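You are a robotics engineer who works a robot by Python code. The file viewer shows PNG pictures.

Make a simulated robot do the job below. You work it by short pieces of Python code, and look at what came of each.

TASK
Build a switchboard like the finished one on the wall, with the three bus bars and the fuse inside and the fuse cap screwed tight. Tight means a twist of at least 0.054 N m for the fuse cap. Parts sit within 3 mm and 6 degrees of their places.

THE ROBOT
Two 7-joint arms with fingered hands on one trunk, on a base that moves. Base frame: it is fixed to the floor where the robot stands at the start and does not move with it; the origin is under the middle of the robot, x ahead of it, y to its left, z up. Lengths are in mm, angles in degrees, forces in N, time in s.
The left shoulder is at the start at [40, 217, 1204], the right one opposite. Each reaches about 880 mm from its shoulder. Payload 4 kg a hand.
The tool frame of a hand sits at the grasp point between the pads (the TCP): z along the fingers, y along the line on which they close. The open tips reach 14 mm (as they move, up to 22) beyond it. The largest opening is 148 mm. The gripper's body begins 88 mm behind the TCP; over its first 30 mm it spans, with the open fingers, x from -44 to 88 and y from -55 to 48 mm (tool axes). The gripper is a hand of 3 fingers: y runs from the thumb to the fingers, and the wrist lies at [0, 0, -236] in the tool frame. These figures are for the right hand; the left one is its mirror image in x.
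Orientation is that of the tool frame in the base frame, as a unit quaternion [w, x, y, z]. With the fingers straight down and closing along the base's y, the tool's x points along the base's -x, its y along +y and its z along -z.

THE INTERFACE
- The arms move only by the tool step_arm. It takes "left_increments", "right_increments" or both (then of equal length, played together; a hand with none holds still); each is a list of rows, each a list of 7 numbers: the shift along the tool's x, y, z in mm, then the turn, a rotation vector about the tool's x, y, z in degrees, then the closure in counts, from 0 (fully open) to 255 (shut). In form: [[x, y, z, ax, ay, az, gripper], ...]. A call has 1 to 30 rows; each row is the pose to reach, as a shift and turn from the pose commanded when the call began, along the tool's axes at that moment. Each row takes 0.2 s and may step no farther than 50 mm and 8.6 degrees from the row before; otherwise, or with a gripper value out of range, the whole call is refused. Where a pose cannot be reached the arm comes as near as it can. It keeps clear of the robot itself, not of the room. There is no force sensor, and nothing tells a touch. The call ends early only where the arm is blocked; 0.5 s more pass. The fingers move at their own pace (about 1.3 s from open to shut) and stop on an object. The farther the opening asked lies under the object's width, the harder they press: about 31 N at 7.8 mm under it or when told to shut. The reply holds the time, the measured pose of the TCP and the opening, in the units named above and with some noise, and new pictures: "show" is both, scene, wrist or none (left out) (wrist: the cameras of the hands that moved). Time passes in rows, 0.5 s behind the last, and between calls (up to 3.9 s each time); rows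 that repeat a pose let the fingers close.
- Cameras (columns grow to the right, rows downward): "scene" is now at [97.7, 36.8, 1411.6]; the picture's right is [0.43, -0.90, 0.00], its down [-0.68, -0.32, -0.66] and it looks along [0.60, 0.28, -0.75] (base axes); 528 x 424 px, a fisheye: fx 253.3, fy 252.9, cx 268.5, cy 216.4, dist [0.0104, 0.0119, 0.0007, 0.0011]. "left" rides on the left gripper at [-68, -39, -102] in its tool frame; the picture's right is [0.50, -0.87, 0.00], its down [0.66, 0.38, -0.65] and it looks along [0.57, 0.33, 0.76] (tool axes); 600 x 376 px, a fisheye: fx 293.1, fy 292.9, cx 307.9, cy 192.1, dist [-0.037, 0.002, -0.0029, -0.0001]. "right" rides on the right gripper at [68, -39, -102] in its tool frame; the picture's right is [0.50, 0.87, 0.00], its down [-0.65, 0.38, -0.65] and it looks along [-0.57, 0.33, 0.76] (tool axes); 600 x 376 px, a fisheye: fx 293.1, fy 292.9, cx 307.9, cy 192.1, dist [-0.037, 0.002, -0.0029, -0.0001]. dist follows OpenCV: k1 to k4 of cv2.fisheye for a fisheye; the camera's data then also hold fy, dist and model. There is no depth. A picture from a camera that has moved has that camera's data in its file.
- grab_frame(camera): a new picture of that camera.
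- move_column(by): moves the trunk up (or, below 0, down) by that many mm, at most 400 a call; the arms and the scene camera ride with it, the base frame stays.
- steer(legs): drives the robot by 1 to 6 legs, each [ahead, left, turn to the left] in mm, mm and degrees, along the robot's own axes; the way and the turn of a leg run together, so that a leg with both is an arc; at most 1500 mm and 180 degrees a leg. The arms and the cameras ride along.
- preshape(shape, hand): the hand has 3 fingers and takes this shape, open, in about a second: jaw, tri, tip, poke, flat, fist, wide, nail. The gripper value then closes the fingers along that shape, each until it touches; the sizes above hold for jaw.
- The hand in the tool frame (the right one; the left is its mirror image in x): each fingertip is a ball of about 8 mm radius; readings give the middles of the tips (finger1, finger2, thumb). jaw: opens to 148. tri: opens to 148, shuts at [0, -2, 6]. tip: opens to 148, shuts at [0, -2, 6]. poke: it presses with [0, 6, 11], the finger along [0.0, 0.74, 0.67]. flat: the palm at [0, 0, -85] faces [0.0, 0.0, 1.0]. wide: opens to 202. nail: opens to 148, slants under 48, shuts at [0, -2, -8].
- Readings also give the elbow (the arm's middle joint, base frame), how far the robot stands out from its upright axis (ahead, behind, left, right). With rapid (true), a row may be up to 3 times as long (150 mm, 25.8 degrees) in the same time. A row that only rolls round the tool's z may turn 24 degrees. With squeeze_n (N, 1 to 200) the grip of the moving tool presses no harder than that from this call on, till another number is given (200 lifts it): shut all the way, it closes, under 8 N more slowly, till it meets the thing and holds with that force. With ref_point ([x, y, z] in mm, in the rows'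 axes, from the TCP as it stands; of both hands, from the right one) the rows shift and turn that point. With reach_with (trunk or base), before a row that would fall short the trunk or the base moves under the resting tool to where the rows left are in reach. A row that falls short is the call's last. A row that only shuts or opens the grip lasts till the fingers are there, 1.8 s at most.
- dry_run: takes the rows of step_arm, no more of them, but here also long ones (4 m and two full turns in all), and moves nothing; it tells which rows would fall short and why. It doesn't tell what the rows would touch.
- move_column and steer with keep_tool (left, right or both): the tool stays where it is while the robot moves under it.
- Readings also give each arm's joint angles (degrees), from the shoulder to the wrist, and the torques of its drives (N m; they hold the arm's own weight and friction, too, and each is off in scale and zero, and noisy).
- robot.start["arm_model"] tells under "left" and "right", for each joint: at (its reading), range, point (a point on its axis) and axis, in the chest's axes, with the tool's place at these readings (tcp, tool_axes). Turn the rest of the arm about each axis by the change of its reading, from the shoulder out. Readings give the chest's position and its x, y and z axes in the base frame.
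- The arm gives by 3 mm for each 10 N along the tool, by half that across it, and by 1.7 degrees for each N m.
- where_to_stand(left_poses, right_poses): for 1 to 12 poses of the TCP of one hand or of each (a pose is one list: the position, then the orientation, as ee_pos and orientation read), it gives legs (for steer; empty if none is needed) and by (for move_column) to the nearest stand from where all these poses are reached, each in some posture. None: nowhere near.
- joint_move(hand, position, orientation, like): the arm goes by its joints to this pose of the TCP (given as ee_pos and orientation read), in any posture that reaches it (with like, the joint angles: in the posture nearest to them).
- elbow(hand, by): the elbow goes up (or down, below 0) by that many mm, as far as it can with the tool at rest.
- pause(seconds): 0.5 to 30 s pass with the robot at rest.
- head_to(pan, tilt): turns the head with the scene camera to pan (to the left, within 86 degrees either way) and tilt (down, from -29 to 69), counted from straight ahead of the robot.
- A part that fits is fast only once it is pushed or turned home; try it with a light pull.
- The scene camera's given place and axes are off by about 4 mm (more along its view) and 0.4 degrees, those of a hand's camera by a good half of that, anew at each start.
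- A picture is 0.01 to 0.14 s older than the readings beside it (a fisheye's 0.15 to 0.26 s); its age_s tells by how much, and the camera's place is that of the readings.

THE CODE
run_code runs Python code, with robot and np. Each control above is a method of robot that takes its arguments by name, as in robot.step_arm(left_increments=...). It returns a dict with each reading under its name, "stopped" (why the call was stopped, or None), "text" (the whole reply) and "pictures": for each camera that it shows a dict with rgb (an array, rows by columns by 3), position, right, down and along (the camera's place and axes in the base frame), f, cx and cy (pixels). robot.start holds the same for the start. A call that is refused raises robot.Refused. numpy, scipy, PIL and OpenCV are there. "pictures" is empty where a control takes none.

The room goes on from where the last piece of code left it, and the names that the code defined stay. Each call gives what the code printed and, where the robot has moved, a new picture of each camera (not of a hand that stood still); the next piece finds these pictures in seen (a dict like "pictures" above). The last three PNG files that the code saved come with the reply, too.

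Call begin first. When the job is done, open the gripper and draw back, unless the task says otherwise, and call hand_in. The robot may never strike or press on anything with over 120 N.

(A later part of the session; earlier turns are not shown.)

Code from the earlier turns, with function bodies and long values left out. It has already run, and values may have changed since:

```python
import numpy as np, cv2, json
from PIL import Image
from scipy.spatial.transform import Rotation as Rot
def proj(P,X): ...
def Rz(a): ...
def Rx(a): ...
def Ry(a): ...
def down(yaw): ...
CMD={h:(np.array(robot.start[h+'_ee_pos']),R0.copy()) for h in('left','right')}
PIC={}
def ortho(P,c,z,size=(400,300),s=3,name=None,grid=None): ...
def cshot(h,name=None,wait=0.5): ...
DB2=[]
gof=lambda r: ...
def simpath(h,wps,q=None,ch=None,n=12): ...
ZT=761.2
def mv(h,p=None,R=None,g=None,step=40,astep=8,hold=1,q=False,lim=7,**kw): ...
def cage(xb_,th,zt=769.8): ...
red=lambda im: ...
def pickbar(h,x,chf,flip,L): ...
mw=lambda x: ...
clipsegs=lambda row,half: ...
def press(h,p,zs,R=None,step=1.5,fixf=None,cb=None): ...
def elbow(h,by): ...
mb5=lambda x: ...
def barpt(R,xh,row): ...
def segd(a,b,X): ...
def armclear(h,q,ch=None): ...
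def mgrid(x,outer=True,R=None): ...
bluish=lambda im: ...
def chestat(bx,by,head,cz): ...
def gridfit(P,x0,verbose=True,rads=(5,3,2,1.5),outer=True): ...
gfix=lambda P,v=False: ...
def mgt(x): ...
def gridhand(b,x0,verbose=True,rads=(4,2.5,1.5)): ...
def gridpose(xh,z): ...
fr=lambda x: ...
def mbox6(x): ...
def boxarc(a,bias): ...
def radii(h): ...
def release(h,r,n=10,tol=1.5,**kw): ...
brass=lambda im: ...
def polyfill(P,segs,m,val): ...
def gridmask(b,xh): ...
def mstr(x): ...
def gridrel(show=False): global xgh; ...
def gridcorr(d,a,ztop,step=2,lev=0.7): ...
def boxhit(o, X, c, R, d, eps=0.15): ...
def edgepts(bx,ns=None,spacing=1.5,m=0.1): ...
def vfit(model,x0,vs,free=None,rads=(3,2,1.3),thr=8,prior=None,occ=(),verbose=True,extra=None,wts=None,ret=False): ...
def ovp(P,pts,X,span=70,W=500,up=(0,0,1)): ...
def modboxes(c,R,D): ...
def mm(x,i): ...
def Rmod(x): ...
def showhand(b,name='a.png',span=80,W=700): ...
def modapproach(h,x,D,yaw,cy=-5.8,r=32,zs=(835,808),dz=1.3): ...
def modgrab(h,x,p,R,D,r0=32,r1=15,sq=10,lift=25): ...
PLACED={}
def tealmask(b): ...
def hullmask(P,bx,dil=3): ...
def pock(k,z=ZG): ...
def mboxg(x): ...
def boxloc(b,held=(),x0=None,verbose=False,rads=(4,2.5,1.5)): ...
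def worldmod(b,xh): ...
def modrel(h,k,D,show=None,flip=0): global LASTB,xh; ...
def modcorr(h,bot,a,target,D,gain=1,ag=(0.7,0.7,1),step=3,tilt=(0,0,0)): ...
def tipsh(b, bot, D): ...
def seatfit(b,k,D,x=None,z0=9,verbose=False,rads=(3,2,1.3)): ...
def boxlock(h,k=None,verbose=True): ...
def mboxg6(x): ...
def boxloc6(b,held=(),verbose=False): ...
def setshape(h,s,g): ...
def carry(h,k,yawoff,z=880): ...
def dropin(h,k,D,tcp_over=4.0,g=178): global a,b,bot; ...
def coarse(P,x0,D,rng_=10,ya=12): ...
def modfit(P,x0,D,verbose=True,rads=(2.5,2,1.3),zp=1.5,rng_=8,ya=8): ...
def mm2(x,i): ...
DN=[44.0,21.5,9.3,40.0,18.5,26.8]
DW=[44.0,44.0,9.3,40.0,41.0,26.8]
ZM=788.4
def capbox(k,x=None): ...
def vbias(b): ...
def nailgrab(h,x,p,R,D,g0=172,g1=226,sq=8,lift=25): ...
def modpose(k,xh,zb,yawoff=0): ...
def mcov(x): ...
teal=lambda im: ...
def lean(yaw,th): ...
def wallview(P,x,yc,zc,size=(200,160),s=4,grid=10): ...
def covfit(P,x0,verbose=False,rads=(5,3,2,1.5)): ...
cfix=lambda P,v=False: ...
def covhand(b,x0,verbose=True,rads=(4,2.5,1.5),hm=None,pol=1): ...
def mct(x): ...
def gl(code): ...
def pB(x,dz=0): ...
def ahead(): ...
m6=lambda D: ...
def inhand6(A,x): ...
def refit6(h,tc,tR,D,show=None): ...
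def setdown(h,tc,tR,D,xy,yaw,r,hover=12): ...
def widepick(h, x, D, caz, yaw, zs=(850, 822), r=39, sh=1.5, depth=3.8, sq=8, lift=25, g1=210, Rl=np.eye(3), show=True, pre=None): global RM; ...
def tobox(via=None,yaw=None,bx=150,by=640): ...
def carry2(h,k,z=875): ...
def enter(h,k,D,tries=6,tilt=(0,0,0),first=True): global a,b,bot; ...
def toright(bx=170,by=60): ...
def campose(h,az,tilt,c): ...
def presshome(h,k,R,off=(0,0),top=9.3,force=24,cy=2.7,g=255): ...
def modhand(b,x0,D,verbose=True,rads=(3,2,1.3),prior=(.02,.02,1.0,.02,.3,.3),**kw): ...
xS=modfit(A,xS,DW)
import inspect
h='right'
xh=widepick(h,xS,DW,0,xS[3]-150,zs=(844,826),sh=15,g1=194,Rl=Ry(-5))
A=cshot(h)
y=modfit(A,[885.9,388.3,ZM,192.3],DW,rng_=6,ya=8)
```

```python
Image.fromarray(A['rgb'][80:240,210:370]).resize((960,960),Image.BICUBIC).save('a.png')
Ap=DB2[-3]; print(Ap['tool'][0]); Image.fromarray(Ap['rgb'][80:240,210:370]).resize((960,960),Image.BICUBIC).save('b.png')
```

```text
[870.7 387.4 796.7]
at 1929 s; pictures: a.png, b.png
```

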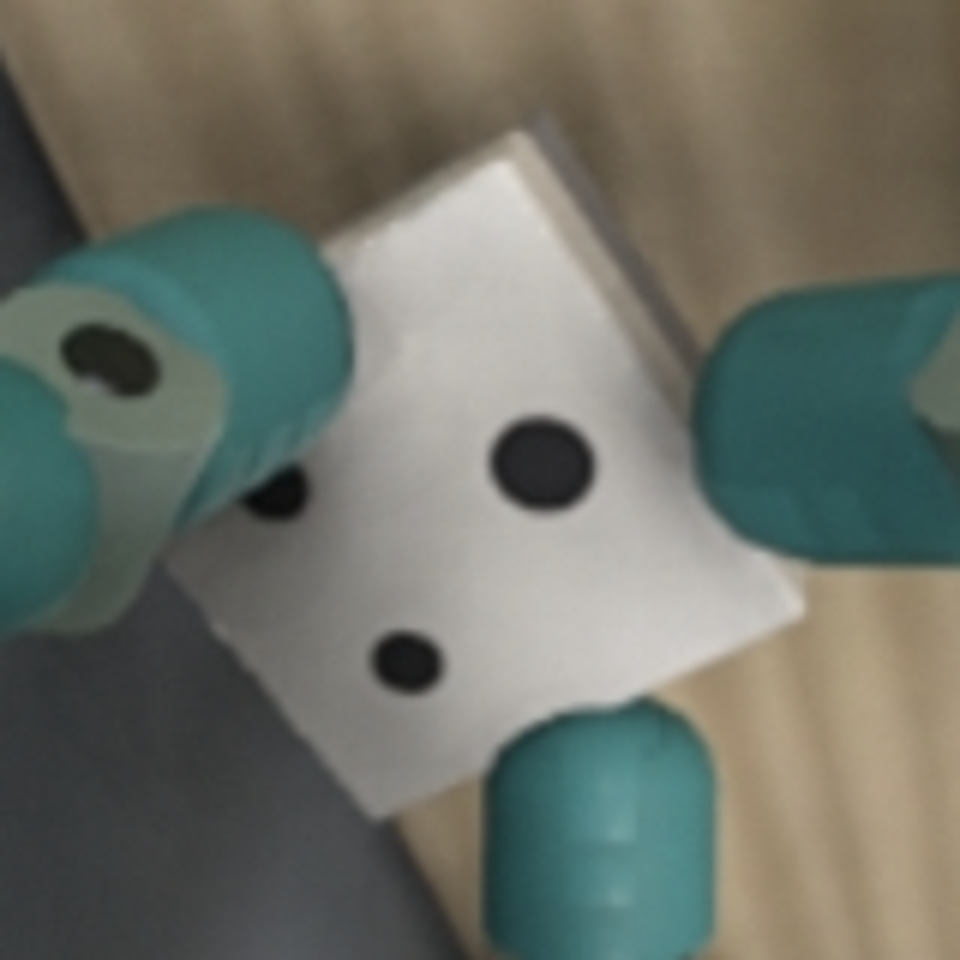

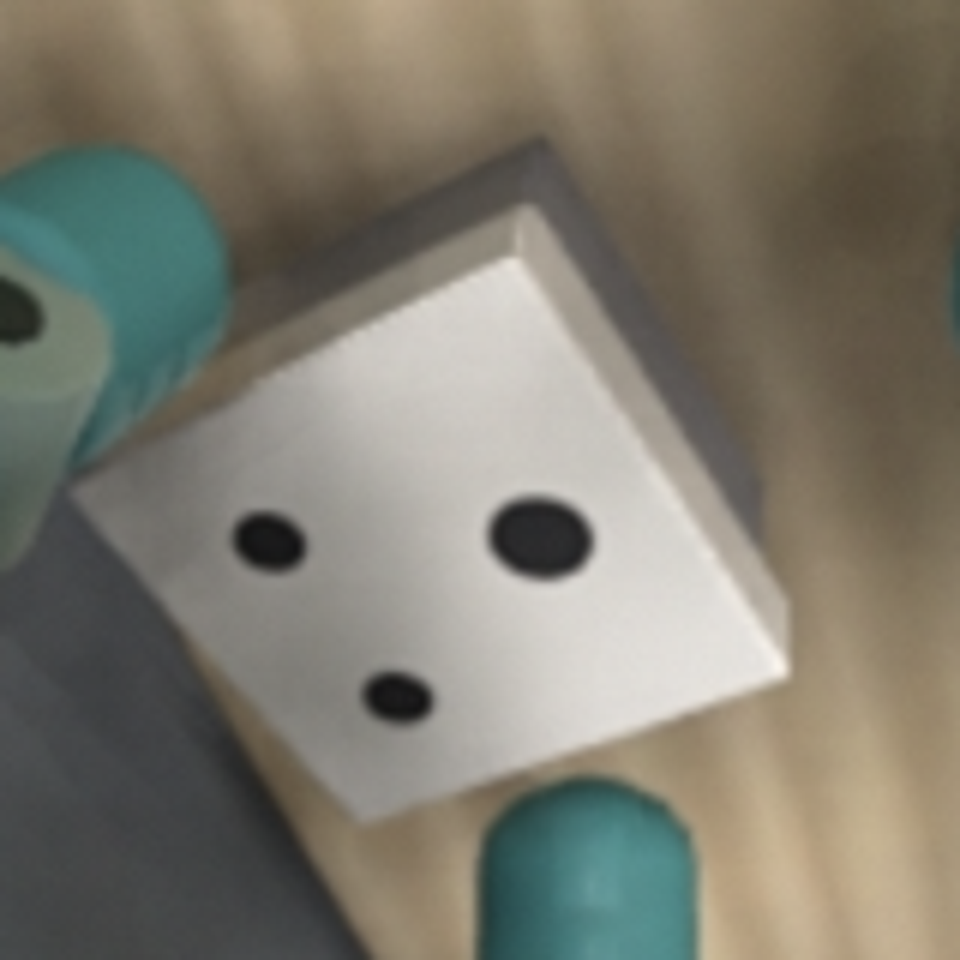

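```python
from scipy.optimize import least_squares
def px(u,v,o=(210,80),s=6): return np.array([o[0]+(u+0.5)/s-0.5,o[1]+(v+0.5)/s-0.5])
pb=[px(*q) for q in [(515,256),(790,677),(363,826),(541,537),(398,697),(270,542),(70,492)]]
pa=[px(*q) for q in [(506,161),(805,607),(376,822),(543,464),(408,662),(275,488)]]
def onplane(P,uv,z):
    f=lambda X:proj(P,np.array([X[0],X[1],z]))-uv
    return np.r_[least_squares(f,P['tool'][0][:2]).x,z]
Wb=np.array([onplane(Ap,q,ZM+0.6) for q in pb]); cc=(Wb[0]+Wb[2]+Wb[1]+Wb[6])/4; M=(Wb-cc)@Rz(192); print(cc,M.round(1))
f=lambda x:(proj(A,x[:3]+M[:6]@(Rot.from_rotvec(np.radians(x[3:])).as_matrix()@Rz(192)).T)-np.array(pa)).ravel()
s=least_squares(f,[886,388,810,0,0,0]); print(s.x.round(1),np.abs(s.fun).max())
Rw=Rot.from_rotvec(np.radians(s.x[3:])).as_matrix()@Rz(192); p,R=A['tool']
for t in A['tips']: print((Rw.T@(p+R@t-s.x[:3])).round(1))
print([round((s.x[:3]+Rw@np.array([i*20,j*20.5,-26.8]))[2],1) for i in(-1,1) for j in (-1,1)])
```

```text
[886.3 392.1 789. ] [[ 22.1  22.9   0. ]
 [ 22.3 -22.1   0. ]
 [-22.2 -22.4   0. ]
 [ 10.8  -0.1   0. ]
 [ -9.6  -9.8   0. ]
 [ -9.7   9.4   0. ]
 [-22.2  21.7   0. ]]
[885.  388.5 809.1   9.4  -4.6   3.3] 0.4272717423900758
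[30.2 -4.8 10.5]
[ -0.4 -27.3   2.2]
[-0.  21.9  8.6]
[np.float64(787.9), np.float64(782.2), np.float64(783.3), np.float64(777.6)]
at 1929 s; pictures: none, as the robot has not moved
```

```python
cands=[(i,P['tool'][0].round(0)) for i,P in list(enumerate(DB2))[-14:]]; print(cands)
i0=len(DB2)-7
ims=[ortho(DB2[j],(830,340),ZT,size=(260,220),s=2.4,grid=20) for j in (-6,-7,-8,-9)]
Image.fromarray(np.vstack([np.hstack(ims[:2]),np.hstack(ims[2:])])).save('a.png')
```

```text
[(480, array([600., 526., 858.])), (481, array([598., 523., 868.])), (482, array([596., 522., 840.])), (483, array([598., 522., 833.])), (484, array([598., 522., 834.])), (485, array([810., 342., 882.])), (486, array([810., 301., 882.])), (487, array([844., 366., 837.])), (488, array([844., 366., 837.])), (489, array([870., 386., 846.])), (490, array([871., 386., 823.])), (491, array([871., 387., 797.])), (492, array([871., 387., 820.])), (493, array([871., 387., 820.]))]
at 1929 s; pictures: a.png
```

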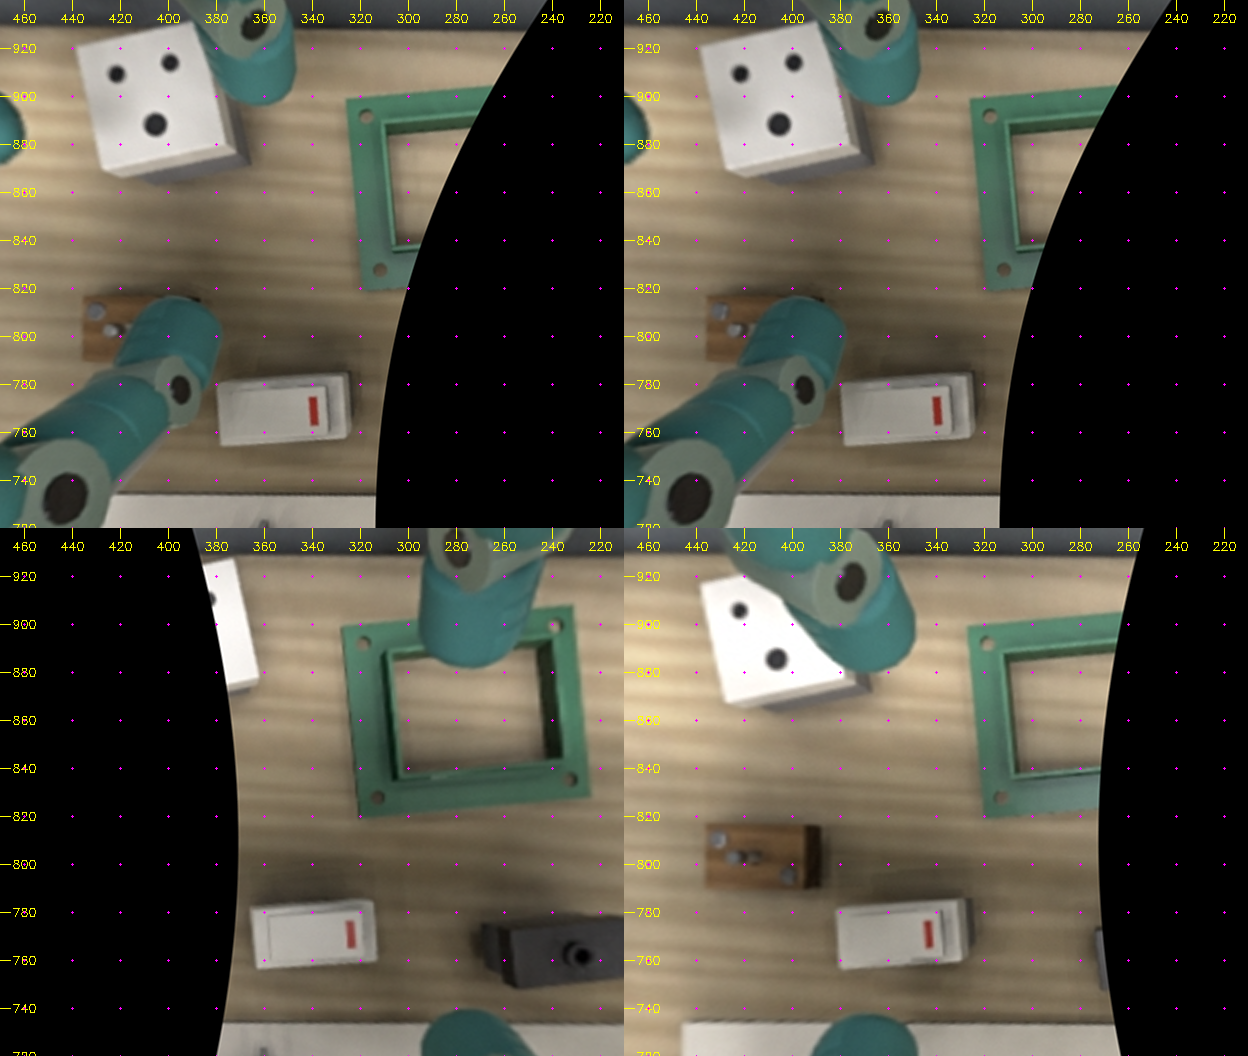

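```python
p,R=A['tool']; tc=R.T@(np.array([884.6,387.6,810.2])-p); CMD[h]=(p.copy(),CMD[h][1]); R=CMD[h][1]
mv(h,p+[0,0,-11],step=2,q=True)
Rn=Rx(-3)@Ry(-3)@down(42.3-12)
mv(h,np.array([847,361,800.])-Rn@tc,Rn,step=4,astep=1.5)
b=cshot(h); print(b['tool'][0]+b['tool'][1]@tc, radii(h)); Image.fromarray(b['rgb']).resize((1200,752)).save('a.png')
```

```text
right to [833.7 363.9 810. ] err [-1.5  0.1  0.9] [0.1 0.  0.3] w 40.7 j [69, 64, -117, 77, 98, -52, -42] t 1932.8
[845.4 361.  800.9] [17.4 29.1 28.4]
at 1933 s; pictures: scene, right, a.png
```

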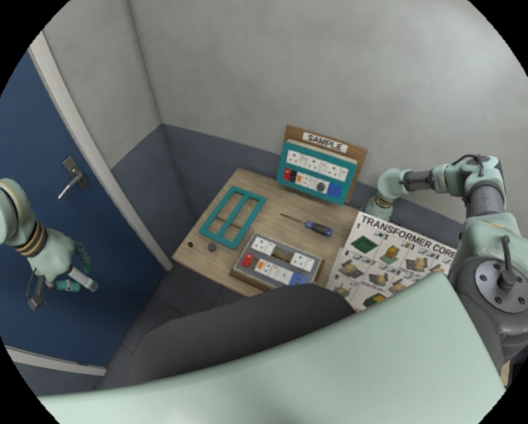

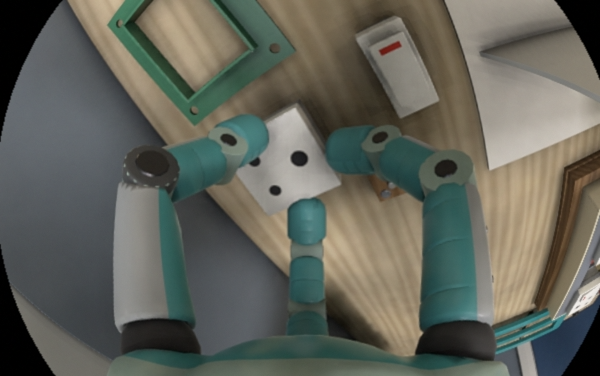

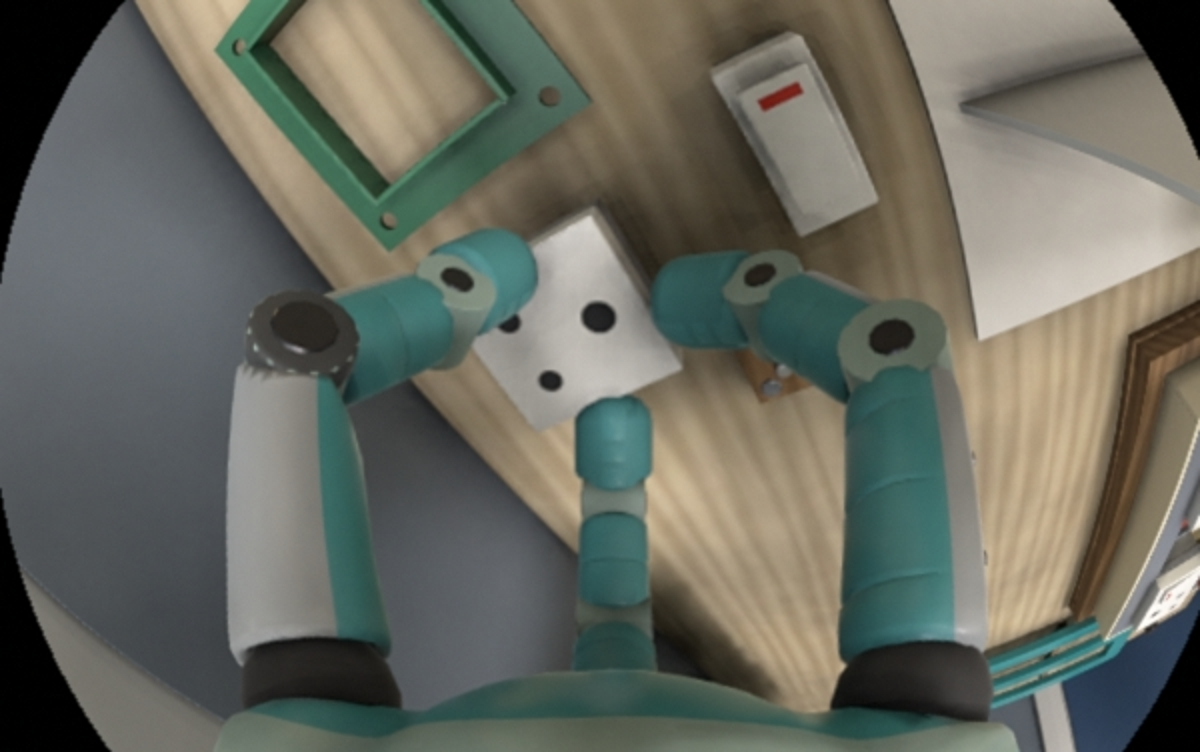

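```python
p,R=CMD[h]; mv(h,p+[1,0,-10.5],step=2,q=True)
assert release(h,39,tol=2.5)
p,R=CMD[h]; mv(h,p+[0,0,14],step=3,q=True); mv(h,p+[0,0,40],step=10,q=True)
A=cshot(h); x=modfit(A,[846,361,ZM,182],DW,rng_=8,ya=8); print(x); Image.fromarray(ovp(A,vfit.pts[0],[x[0],x[1],778],110,600)).save('a.png')
print(robot.start['arm_model']['right'][6] if isinstance(robot.start['arm_model']['right'],list) else '')
```

```text
release [38.8 38.9 38.1] 0
vfit [848.25, 360.58, 790.35, 184.06] n [(208, 256)] med 0.08
[848.2 360.6 790.4 184.1]
at 1939 s; pictures: scene, right, a.png
```

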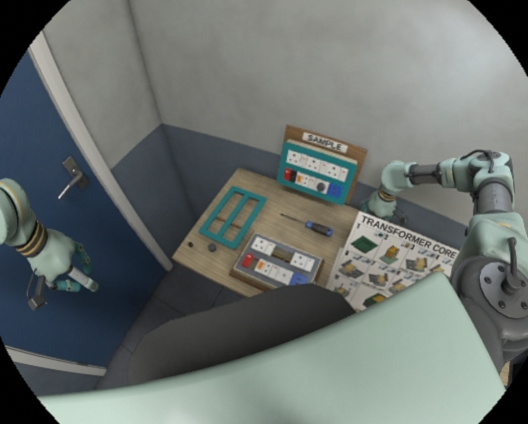

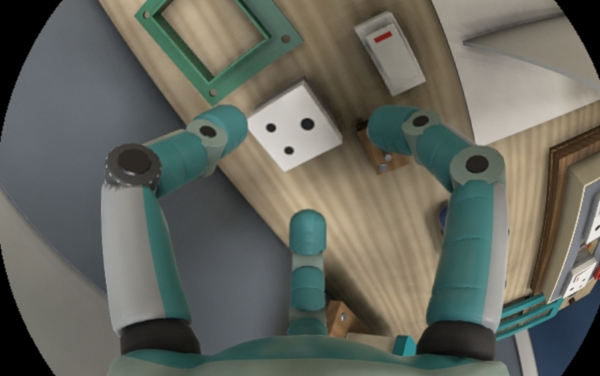

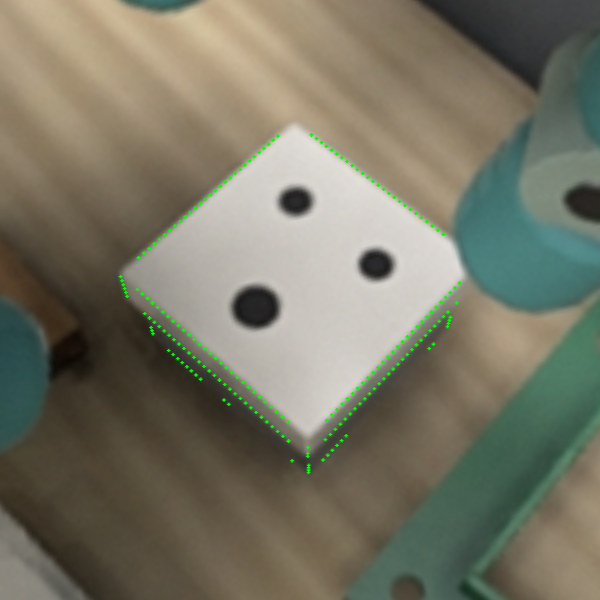

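```python
xS=x.copy(); c=pock('S2'); print(c,pock('W2'),pock('FH'))
def simr(h,wps):
    for w,o in zip(wps,simpath(h,wps)): print(np.round(w[0]).tolist(),o,armclear(h,o[1]))
wps=[((848,361,800),down(64)),((820,361,900),down(64)),((820,361,1080),down(64)),((760,500,1080),down(0)),((640,600,1080),down(-60)),((c[0],c[1],1000),down(-120)),((c[0],c[1],825),down(-120))]
simr(h,wps); print(robot.start['arm_model']['right'].keys() if isinstance(robot.start['arm_model']['right'],dict) else '')
am=robot.start['arm_model']['right']; print([j['range'] for j in am['joints']] if 'joints' in am else am)
```

```text
[603.1 619.1 805.8] [602.9 585.3 805.8] [537.3 675.7 805.8]
[848, 361, 800] (0, [65, 61, -112, 67, 110, -52, -90], [700.0, 229.0, 1232.0]) [207, 135, 161]
[820, 361, 900] (0, [80, 73, -114, 90, 104, -66, -73], [690.0, 169.0, 1292.0]) [267, 173, 133]
[820, 361, 1080] (0, [103, 81, -108, 100, 123, -103, -58], [669.0, 127.0, 1338.0]) [313, 305, 192]
[760, 500, 1080] (0, [106, 63, -115, 106, 122, -94, 24], [711.0, 230.0, 1370.0]) [338, 300, 164]
[640, 600, 1080] (0, [112, 42, -123, 116, 120, -79, 105], [712.0, 351.0, 1420.0]) [377, 331, 217]
[603.0, 619.0, 1000.0] (0, [109, 30, -137, 116, 105, -58, 170], [699.0, 427.0, 1414.0]) [374, 282, 200]
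[603.0, 619.0, 825.0] (9, [82, 27, -134, 98, 85, -53, 170], [695.0, 450.0, 1264.0]) [236, 159, 169]
dict_keys(['at', 'range', 'point', 'axis', 'slides', 'tcp', 'tool_axes'])
{'at': [94.52, 1.48, -76.77, 103.5, -127.85, 127.36, 148.01], 'range': [[-66.0, 170.0], [-23.0, 147.0], [-147.0, 147.0], [2.0, 144.0], [-164.0, 164.0], [-164.0, 164.0], [-172.0, 172.0]], 'point': [[35.1, -148.9, 0.7], [35.1, -219.1, 0.5], [144.2, -221.9, 9.6], [399.1, -199.3, 37.8], [408.1, -108.6, 60.2], [365.3, 71.1, 99.2], [365.7, 71.3, 44.2]], 'axis': [[0.0, -1.0, -0.0021], [0.0829, 0.0021, -0.9966], [0.9962, -0.026, 0.0828], [-0.0866, -0.2309, 0.9691], [-0.2267, 0.9518, 0.2065], [-0.7307, 0.4607, -0.5038], [0.0071, 0.0034, -1.0]], 'slides': [False, False, False, False, False, False, False], 'tcp': [367.0, 71.9, -136.5], 'tool_axes': [[-1.0, 0.0005, -0.0071], [0.0005, 1.0, 0.0034], [0.0071, 0.0034, -1.0]]}
at 1939 s; pictures: none, as the robot has not moved
```

```python
mv(h,[826,361,850],down(30),step=10,q=True)
mv(h,[826,361,850],down(-56),astep=7)
xh=widepick(h,xS,DW,-90,xS[3]-240,zs=(850,826),depth=4.6)
print(xh,CMD[h][0],radii(h))
```

```text
right to [826. 361. 850.] err [-1.5 -1.6  0.1] [-0.2  0.   0.1] w 61.7 j [79, 68, -124, 82, 105, -53, 40] t 1943.3
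vfit [847.01, 361.29, 790.32, 183.81] n [(165, 188)] med 0.13
  moved [-1.2  0.7 -0.  -0.2] err [-2.  -1.3  1. ]
vfit [848.34, 360.31, 788.49, 184.39] n [(172, 189)] med 0.26
  moved [ 1.3 -1.  -1.8  0.6] err [ 0.  -0.8  0.4]
vfit [-1.58, -1.26, 3.9, -0.63, -2.7, 0.74] n [(183, 260)] med 0.24
  open, in tool [-1.6 -1.3  3.9 -0.6 -2.7  0.7] want [-1.3 -0.8  4.4] err [ 0.1 -0.4  0.6]
   [[24.2, 13.2, 5.3], [-27.0, 14.9, 4.9], [-0.3, -32.8, 6.2]]
vfit [-0.98, -1.58, 3.27, -1.76, -2.99, 1.75] n [(144, 261)] med 0.18
   [[24.2, 13.2, 5.3], [-27.0, 14.9, 4.9], [-0.3, -32.8, 6.2]]
[-1.  -1.6  3.3 -1.8 -3.   1.7] [848.2 361.8 817.9] [27.6 30.8 32.8]
at 1957 s; pictures: scene, right, b.png, a.png
```

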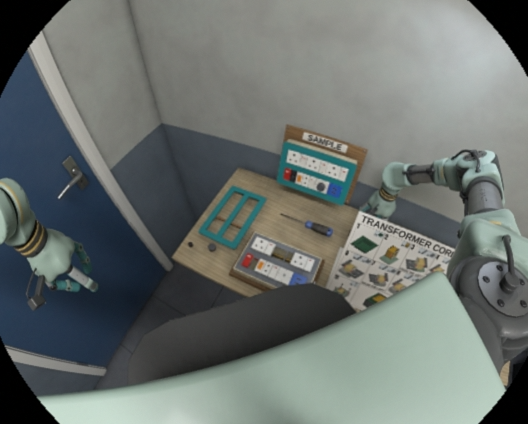

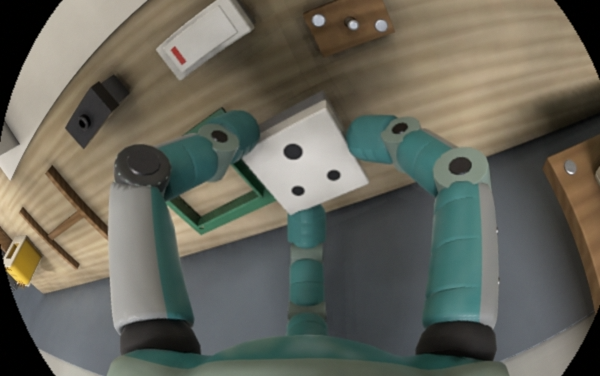

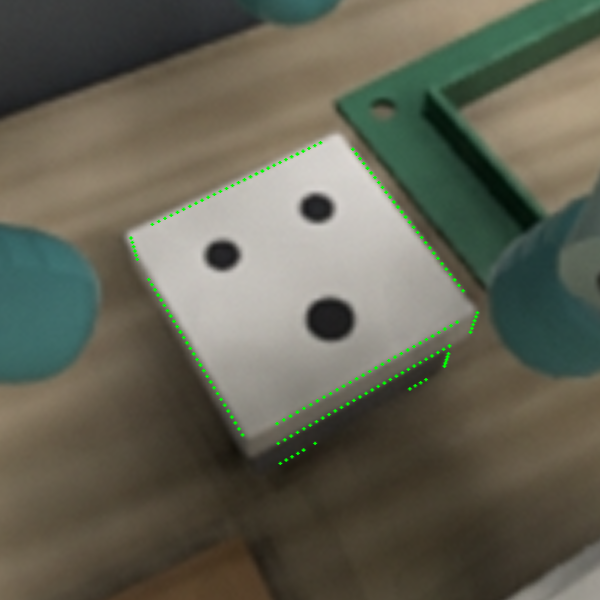

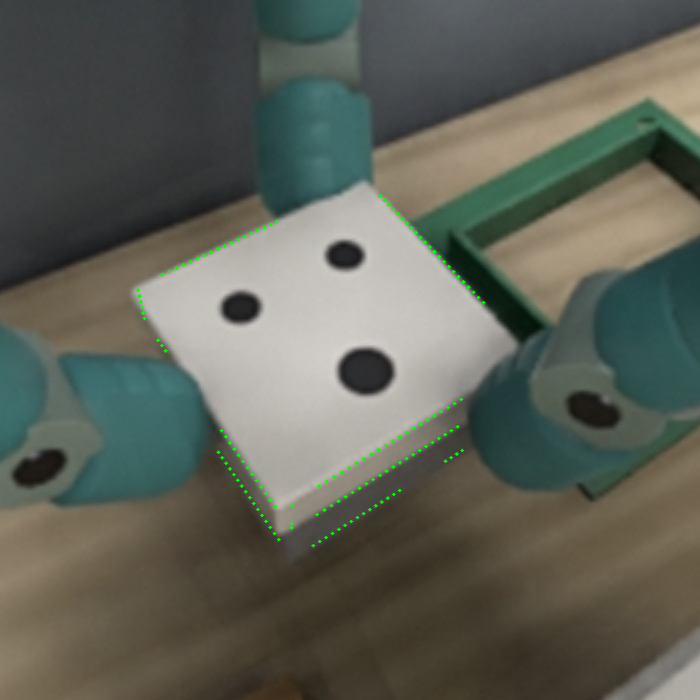

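```python
PIC['fuse1']=DB2[-1]
mv(h,[830,361,860],step=10,q=True); PIC['fuse2']=cshot(h)
mv(h,[826,361,870],down(50),astep=7,q=True)
wps=[((820,361,1080),down(50)),((740,500,1080),down(60)),((640,600,1080),down(90)),((c[0],c[1],1000),down(120)),((c[0],c[1],850),down(120))]
simr(h,wps)
for p,R in wps[:4]: mv(h,p,R,step=25,astep=6)
b=cshot(h); b['hm']=tealmask(b); xh=modhand(b,xh,DW); showhand(b,span=110)
```

```text
[820, 361, 1080] (0, [101, 81, -106, 100, 123, -103, -45], [669.0, 127.0, 1339.0]) [314, 306, 192]
[740, 500, 1080] (0, [100, 65, -106, 110, 121, -98, -30], [711.0, 225.0, 1355.0]) [326, 300, 162]
[640, 600, 1080] (0, [97, 47, -103, 116, 120, -97, -37], [723.0, 337.0, 1360.0]) [329, 310, 212]
[603.0, 619.0, 1000.0] (0, [84, 41, -101, 116, 107, -94, -60], [719.0, 372.0, 1295.0]) [271, 246, 202]
[603.0, 619.0, 850.0] (0, [65, 37, -101, 102, 87, -83, -70], [693.0, 378.0, 1195.0]) [170, 132, 174]
right to [ 820.  361. 1080.] err [-0.5 -0.2 -2.5] [ 0.2 -0.2 -0.1] w 48.5 j [97, 83, -101, 101, 122, -103, -44] t 1964.5
right to [ 740.  500. 1080.] err [-0.5  0.7 -0.8] [ 0.1  0.1 -0. ] w 48.5 j [98, 66, -103, 111, 122, -100, -29] t 1966.7
right to [ 640.  600. 1080.] err [-0.   2.2 -0.9] [ 0.  -0.  -0.2] w 48.5 j [96, 48, -100, 118, 121, -100, -35] t 1969.3
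right to [ 603.1  619.1 1000. ] err [ 1.2  2.4 -0.6] [ 0.   0.1 -0. ] w 48.5 j [82, 42, -98, 117, 108, -97, -60] t 1970.9
vfit [-0.86, -1.88, 2.42, -1.66, -2.18, 3.52] n [(163, 262)] med 0.3
at 1971 s; pictures: scene, right, a.png
```

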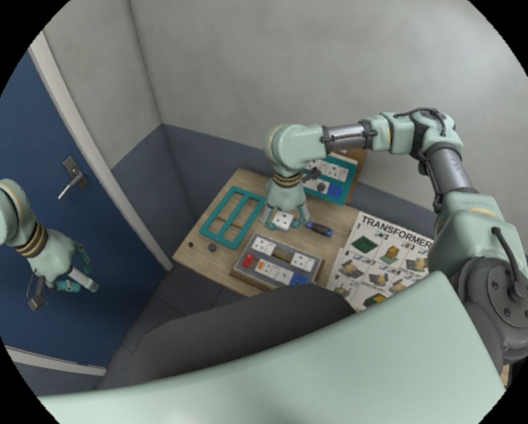

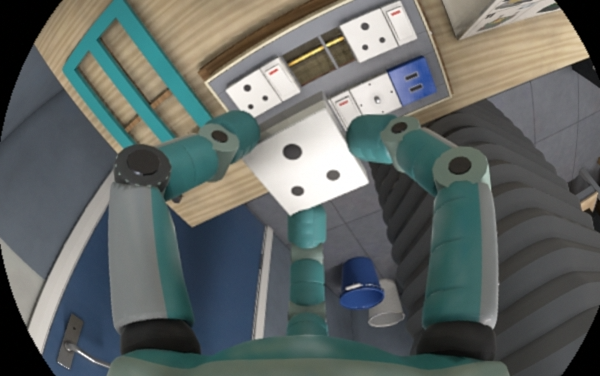

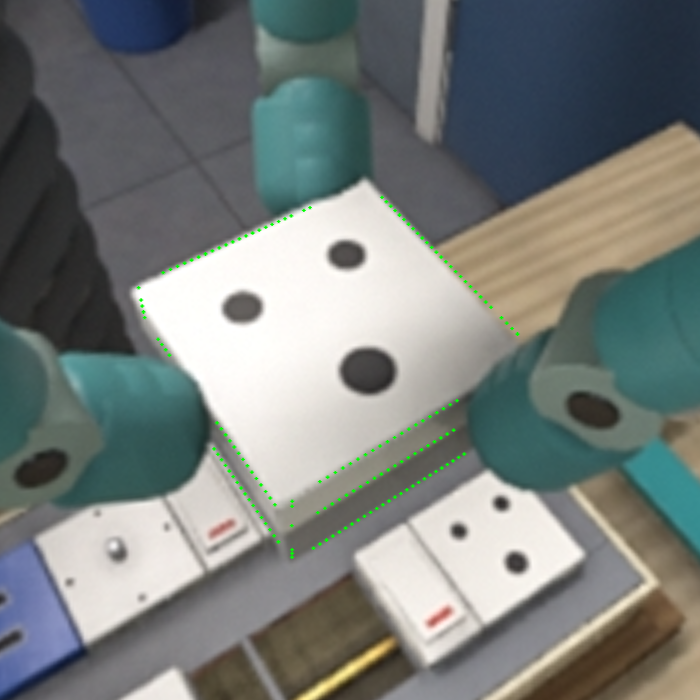

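```python
k='S2'; D=DW
carry2(h,k); bot,a,b=modrel(h,k,D,'a.png')
```

```text
tool yaw 118.1
right to [601.8 617.3 875. ] err [ 2.2  2.5 -2.2] [-0.2 -0.1  0. ] w 48.5 j [64, 42, -97, 109, 85, -84, -66] t 1973.1
fit [570.22, 608.88, 806.15, -0.4] n [95] of 288 med 0.08
vfit [-1.52, -2.0, 3.17, -1.7, -3.7, 3.89] n [(164, 262)] med 0.17
bottom [-2.8 -1.7 21.3] top [-2.3 -1.1 48.1] ang [-1.1  1.   0.3] | frame [ 0.2  0.9  0.  -0.1] err [-1.9 -1.  -0.2] | xh [-1.5 -2.   3.2 -1.7 -3.7  3.9]
at 1976 s; pictures: scene, right, a.png
```

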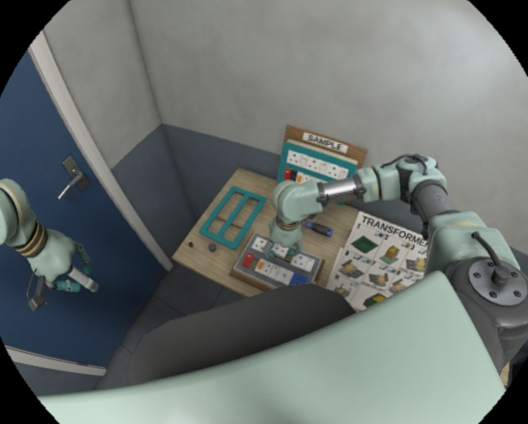

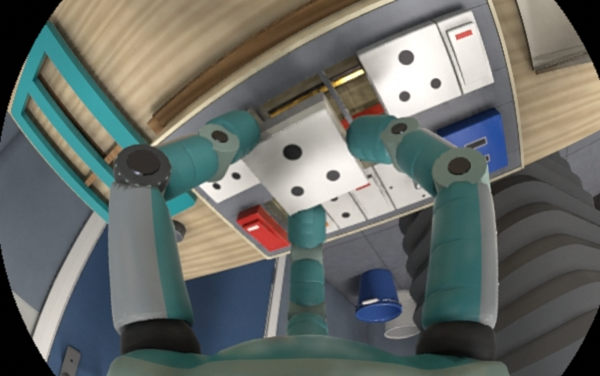

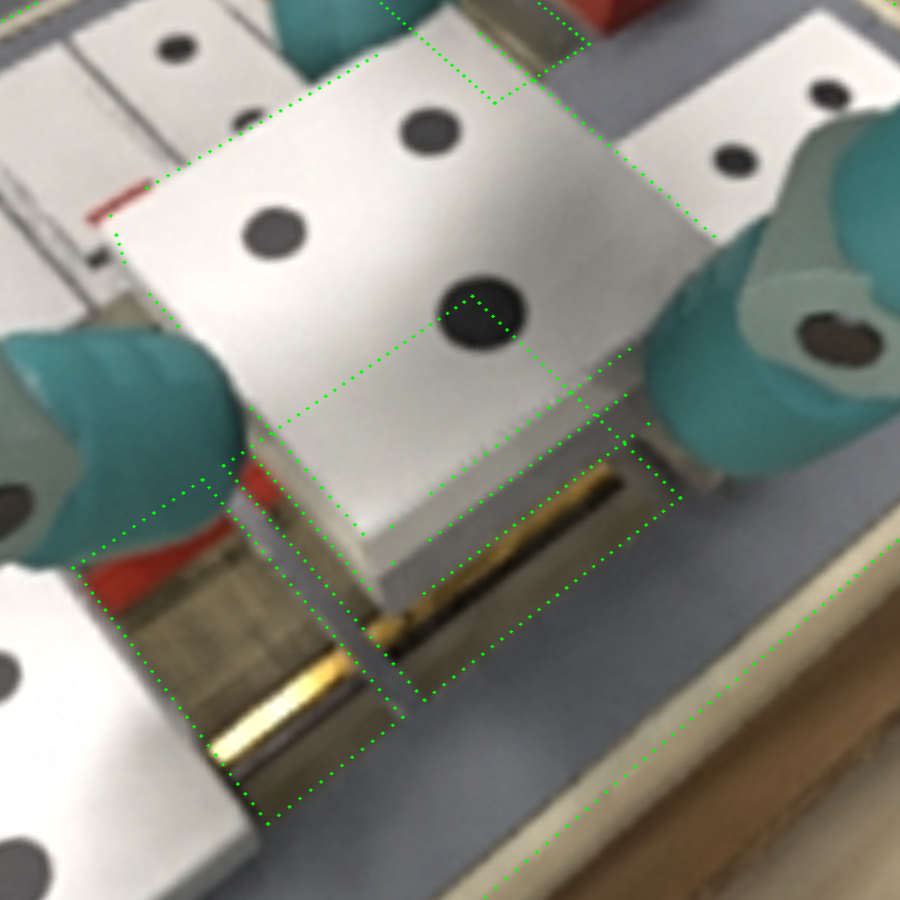

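```python
ok=enter(h,k,D,tilt=(0.6,0,0),first=False); print(ok); bot,a,b=modrel(h,k,D,'a.png')
```

```text
bottom [0.  1.2 3. ] top [ 0.8  0.  29.8] ang [ 2.5  1.7 -0.1] | frame [ 0.  -0.2  0.6 -0.2] err [-0.6 -2.2  0.1] | xh [-1.8 -1.7  3.9 -1.7 -4.4  1.5]
bottom [ 1.5 -0.7  2.9] top [ 1.2 -0.7 29.7] ang [ 0.1 -0.7  0.3] | frame [ 0.4  0.2  1.7 -0. ] err [-0.  -1.5  1.1] | xh [-1.  -2.1  2.4 -2.1 -3.8  3.8]
bottom [-1.2  0.4 -3.5] top [-1.1  0.2 23.3] ang [0.5 0.3 1. ] | frame [ 0.5  1.9  1.5 -0.1] err [-0.7  0.   1.4] | xh [-1.7 -1.8  3.1 -2.7 -4.5  2.9]
  IN
True
fit [570.54, 609.84, 807.5, -0.43] n [83] of 288 med 0.09
vfit [-1.73, -1.75, 3.19, -2.68, -4.58, 2.69] n [(100, 199)] med 0.18
bottom [-1.3  0.5 -3.5] top [-1.1  0.2 23.3] ang [0.6 0.5 1.1] | frame [ 0.5  1.8  1.4 -0.2] err [-0.6  0.   1.4] | xh [-1.7 -1.8  3.2 -2.7 -4.6  2.7]
at 1982 s; pictures: scene, right, a.png
```

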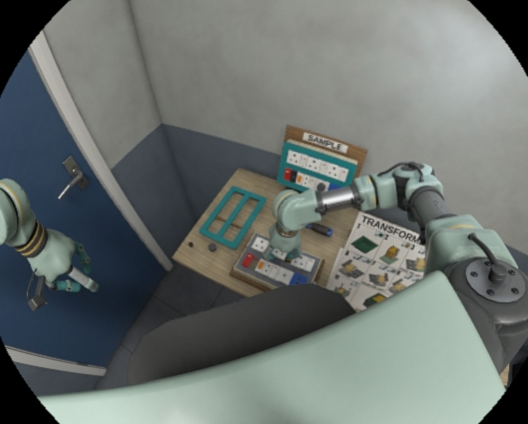

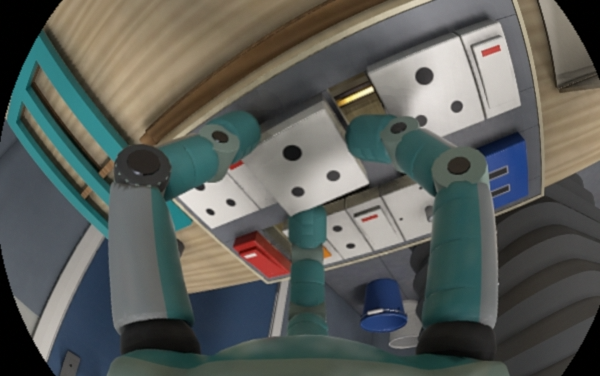

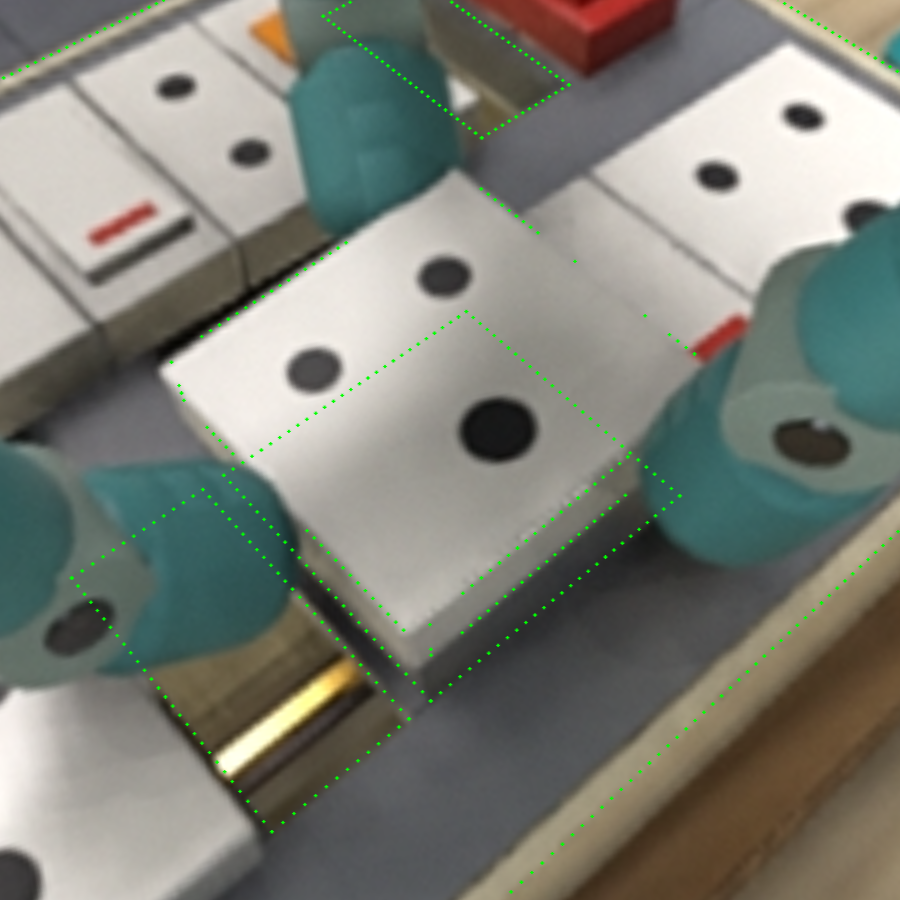

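```python
y=dropin(h,k,D,tcp_over=22.5,g=gof(37)); print(y)
```

```text
bottom [-1.1  0.5 -6.7] top [-1.   0.6 20.1] ang [-0.3  0.2  1.1] | frame [-0.   1.3  1.5 -0.2] err [-0.8 -0.5  1.6] | xh [-2.2 -1.8  2.8 -2.7 -4.8  3.7]
release [35.4 36.2 36.9] 0
S2 seat [ 0.4 -0.7  8.9  0.1  0.2  0.8] frame [ 0.2  1.4 -0.2 -0.2]
[ 0.4 -0.7  8.9  0.1  0.2  0.8]
at 1988 s; pictures: scene, right, a.png
```

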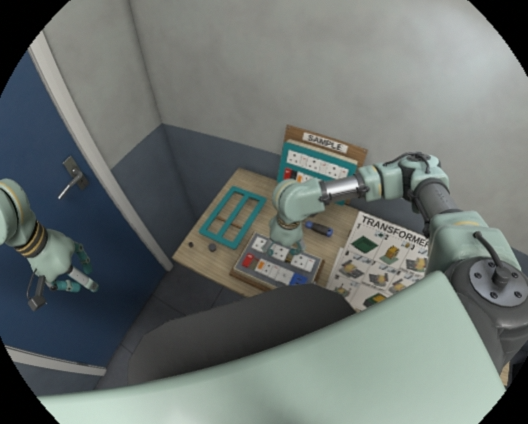

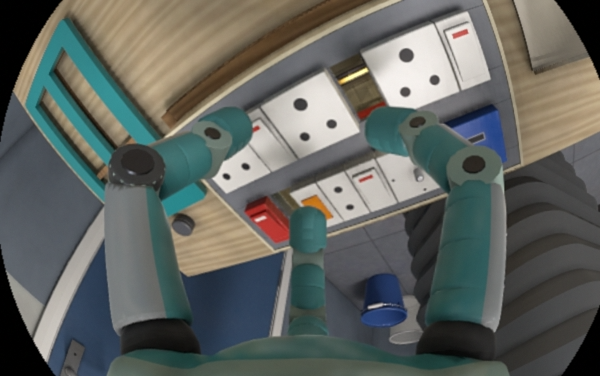

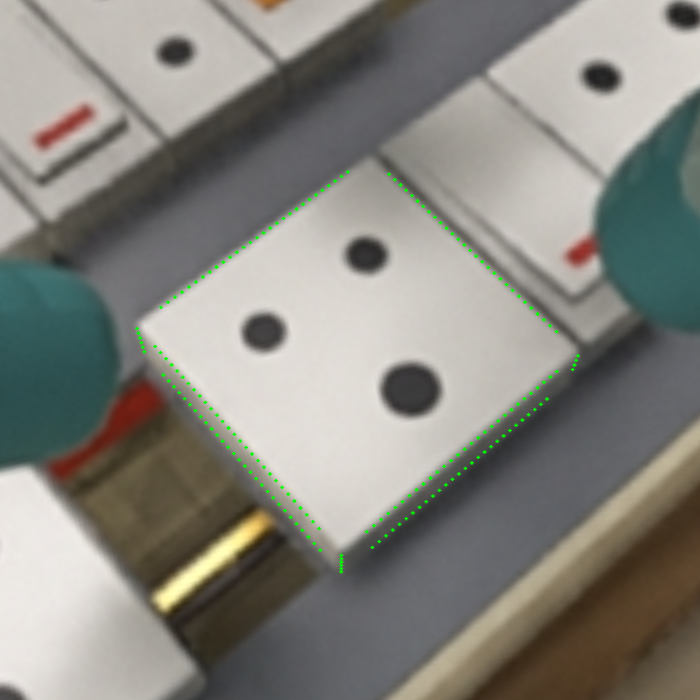

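```python
presshome(h,k,down(120),cy=0); PLACED[k]=1
mv(h,CMD[h][0]+[0,0,15],g=gof(45),step=10,q=True); b=cshot(h,wait=1.0); y,x=seatfit(b,k,D); Image.fromarray(ovp(b,vfit.pts[0],pock(k)+[0,0,5],130,800)).save('a.png')
```

```text
true [602.2 618.9 837.7] true-cmd [-0.8 -0.1 -0.9] frame [ 0.4  0.1  0.2 -0.2]
  press z 829.6 true 831.1 (over grid 25.3) F 5 [[5.7, 3.6, 6.2], [-5.2, 2.7, 6.3], [0.3, -7.6, 5.6]]
  press z 825.6 true 830.8 (over grid 25.0) F 17 [[5.4, 2.9, 6.5], [-5.2, 2.7, 6.3], [0.3, -7.6, 5.6]]
  press z 823.1 true 830.6 (over grid 24.8) F 25 [[5.9, 2.9, 5.8], [-5.2, 2.7, 6.3], [0.3, -7.6, 5.6]]
S2 seat [-0.5  0.7  7.3  0.5 -1.   2.1] frame [-0.6  0.1  0.8 -0.1]
at 2003 s; pictures: scene, right, a.png
```

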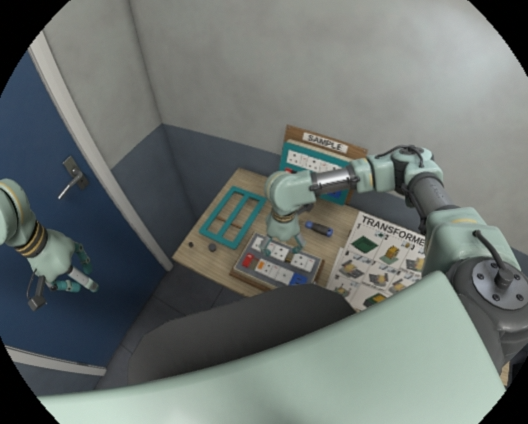

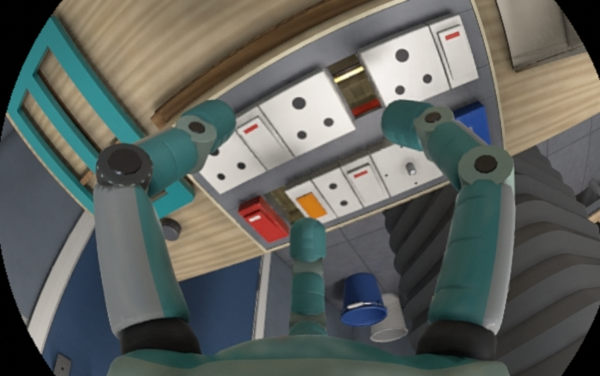

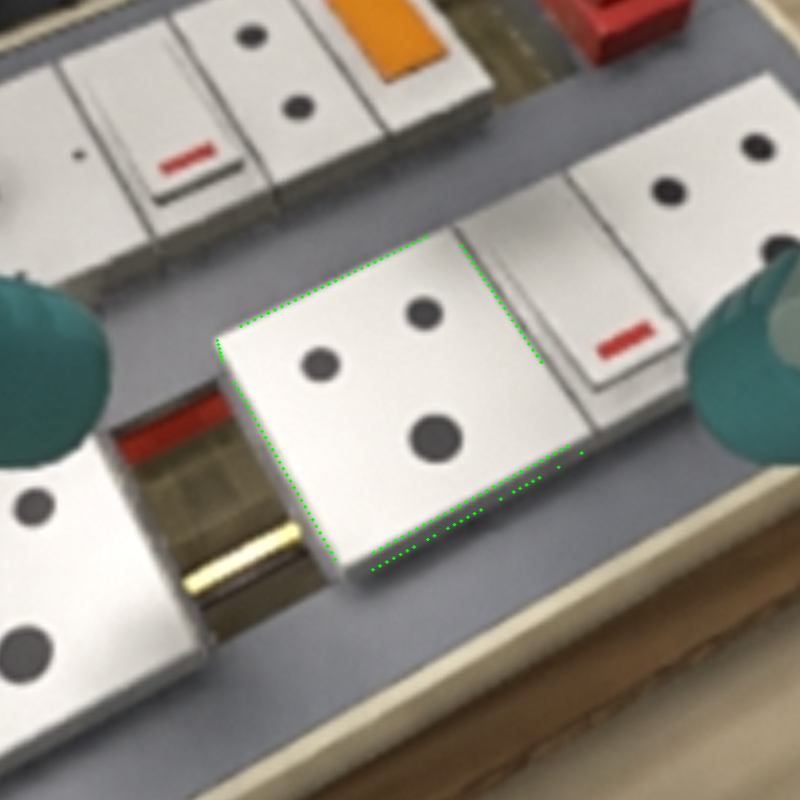

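```python
mv(h,[603,619,1000],down(110),step=30,q=True); setshape(h,'nail',172)
wps=[((640,600,1080),down(94)),((740,500,1080),down(94)),((810,343,1080),down(94)),((810,343,880),down(94)),((782,343,830),down(94)),((782,343,779),down(94)),((775,251,779),down(94))]
simr(h,wps)
for p,R in wps[:4]: mv(h,p,R,step=30,astep=6)
A=cshot(h); x=modfit(A,[775.8,343.1,ZM,-86.3],DN,rng_=5,ya=6); Image.fromarray(ovp(A,vfit.pts[0],[x[0],x[1],778],130,700)).save('a.png'); print(x)
```

```text
[640, 600, 1080] (0, [95, 48, -99, 117, 121, -101, -39], [723.0, 335.0, 1346.0]) [319, 307, 212]
[740, 500, 1080] (0, [93, 65, -97, 111, 122, -104, -61], [710.0, 223.0, 1335.0]) [308, 294, 157]
[810, 343, 1080] (0, [92, 85, -94, 103, 123, -106, -88], [656.0, 110.0, 1328.0]) [304, 300, 190]
[810, 343, 880] (0, [69, 75, -105, 90, 101, -64, -104], [680.0, 157.0, 1278.0]) [251, 150, 122]
[782, 343, 830] (0, [63, 72, -107, 90, 94, -55, -101], [681.0, 167.0, 1258.0]) [231, 103, 95]
[782, 343, 779] (0, [57, 67, -108, 82, 93, -47, -105], [684.0, 192.0, 1228.0]) [203, 80, 94]
[775, 251, 779] (0, [52, 75, -109, 82, 96, -39, -118], [665.0, 141.0, 1247.0]) [221, 73, 87]
right to [ 640.  600. 1080.] err [-0.5 -0.3  1.9] [ 0.3 -0.1  0.1] w 48.5 j [95, 48, -99, 118, 121, -101, -39] t 2010.9
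right to [ 740.  500. 1080.] err [-2.2  0.4  3. ] [ 0.2 -0.2  0.1] w 48.5 j [93, 66, -96, 112, 122, -104, -61] t 2013.1
right to [ 810.  343. 1080.] err [0.4 1.6 2.4] [ 0.3 -0.   0.1] w 48.5 j [90, 86, -92, 103, 123, -106, -88] t 2014.9
right to [810. 343. 880.] err [0.3 1.8 2.4] [ 0.2 -0.1  0.1] w 48.5 j [70, 76, -106, 91, 101, -64, -104] t 2017.1
vfit [777.49, 342.35, 791.87, -86.08] n [(154, 199)] med 0.13
[776.3 343.3 788.4 -86. ]
at 2018 s; pictures: scene, right, a.png
```

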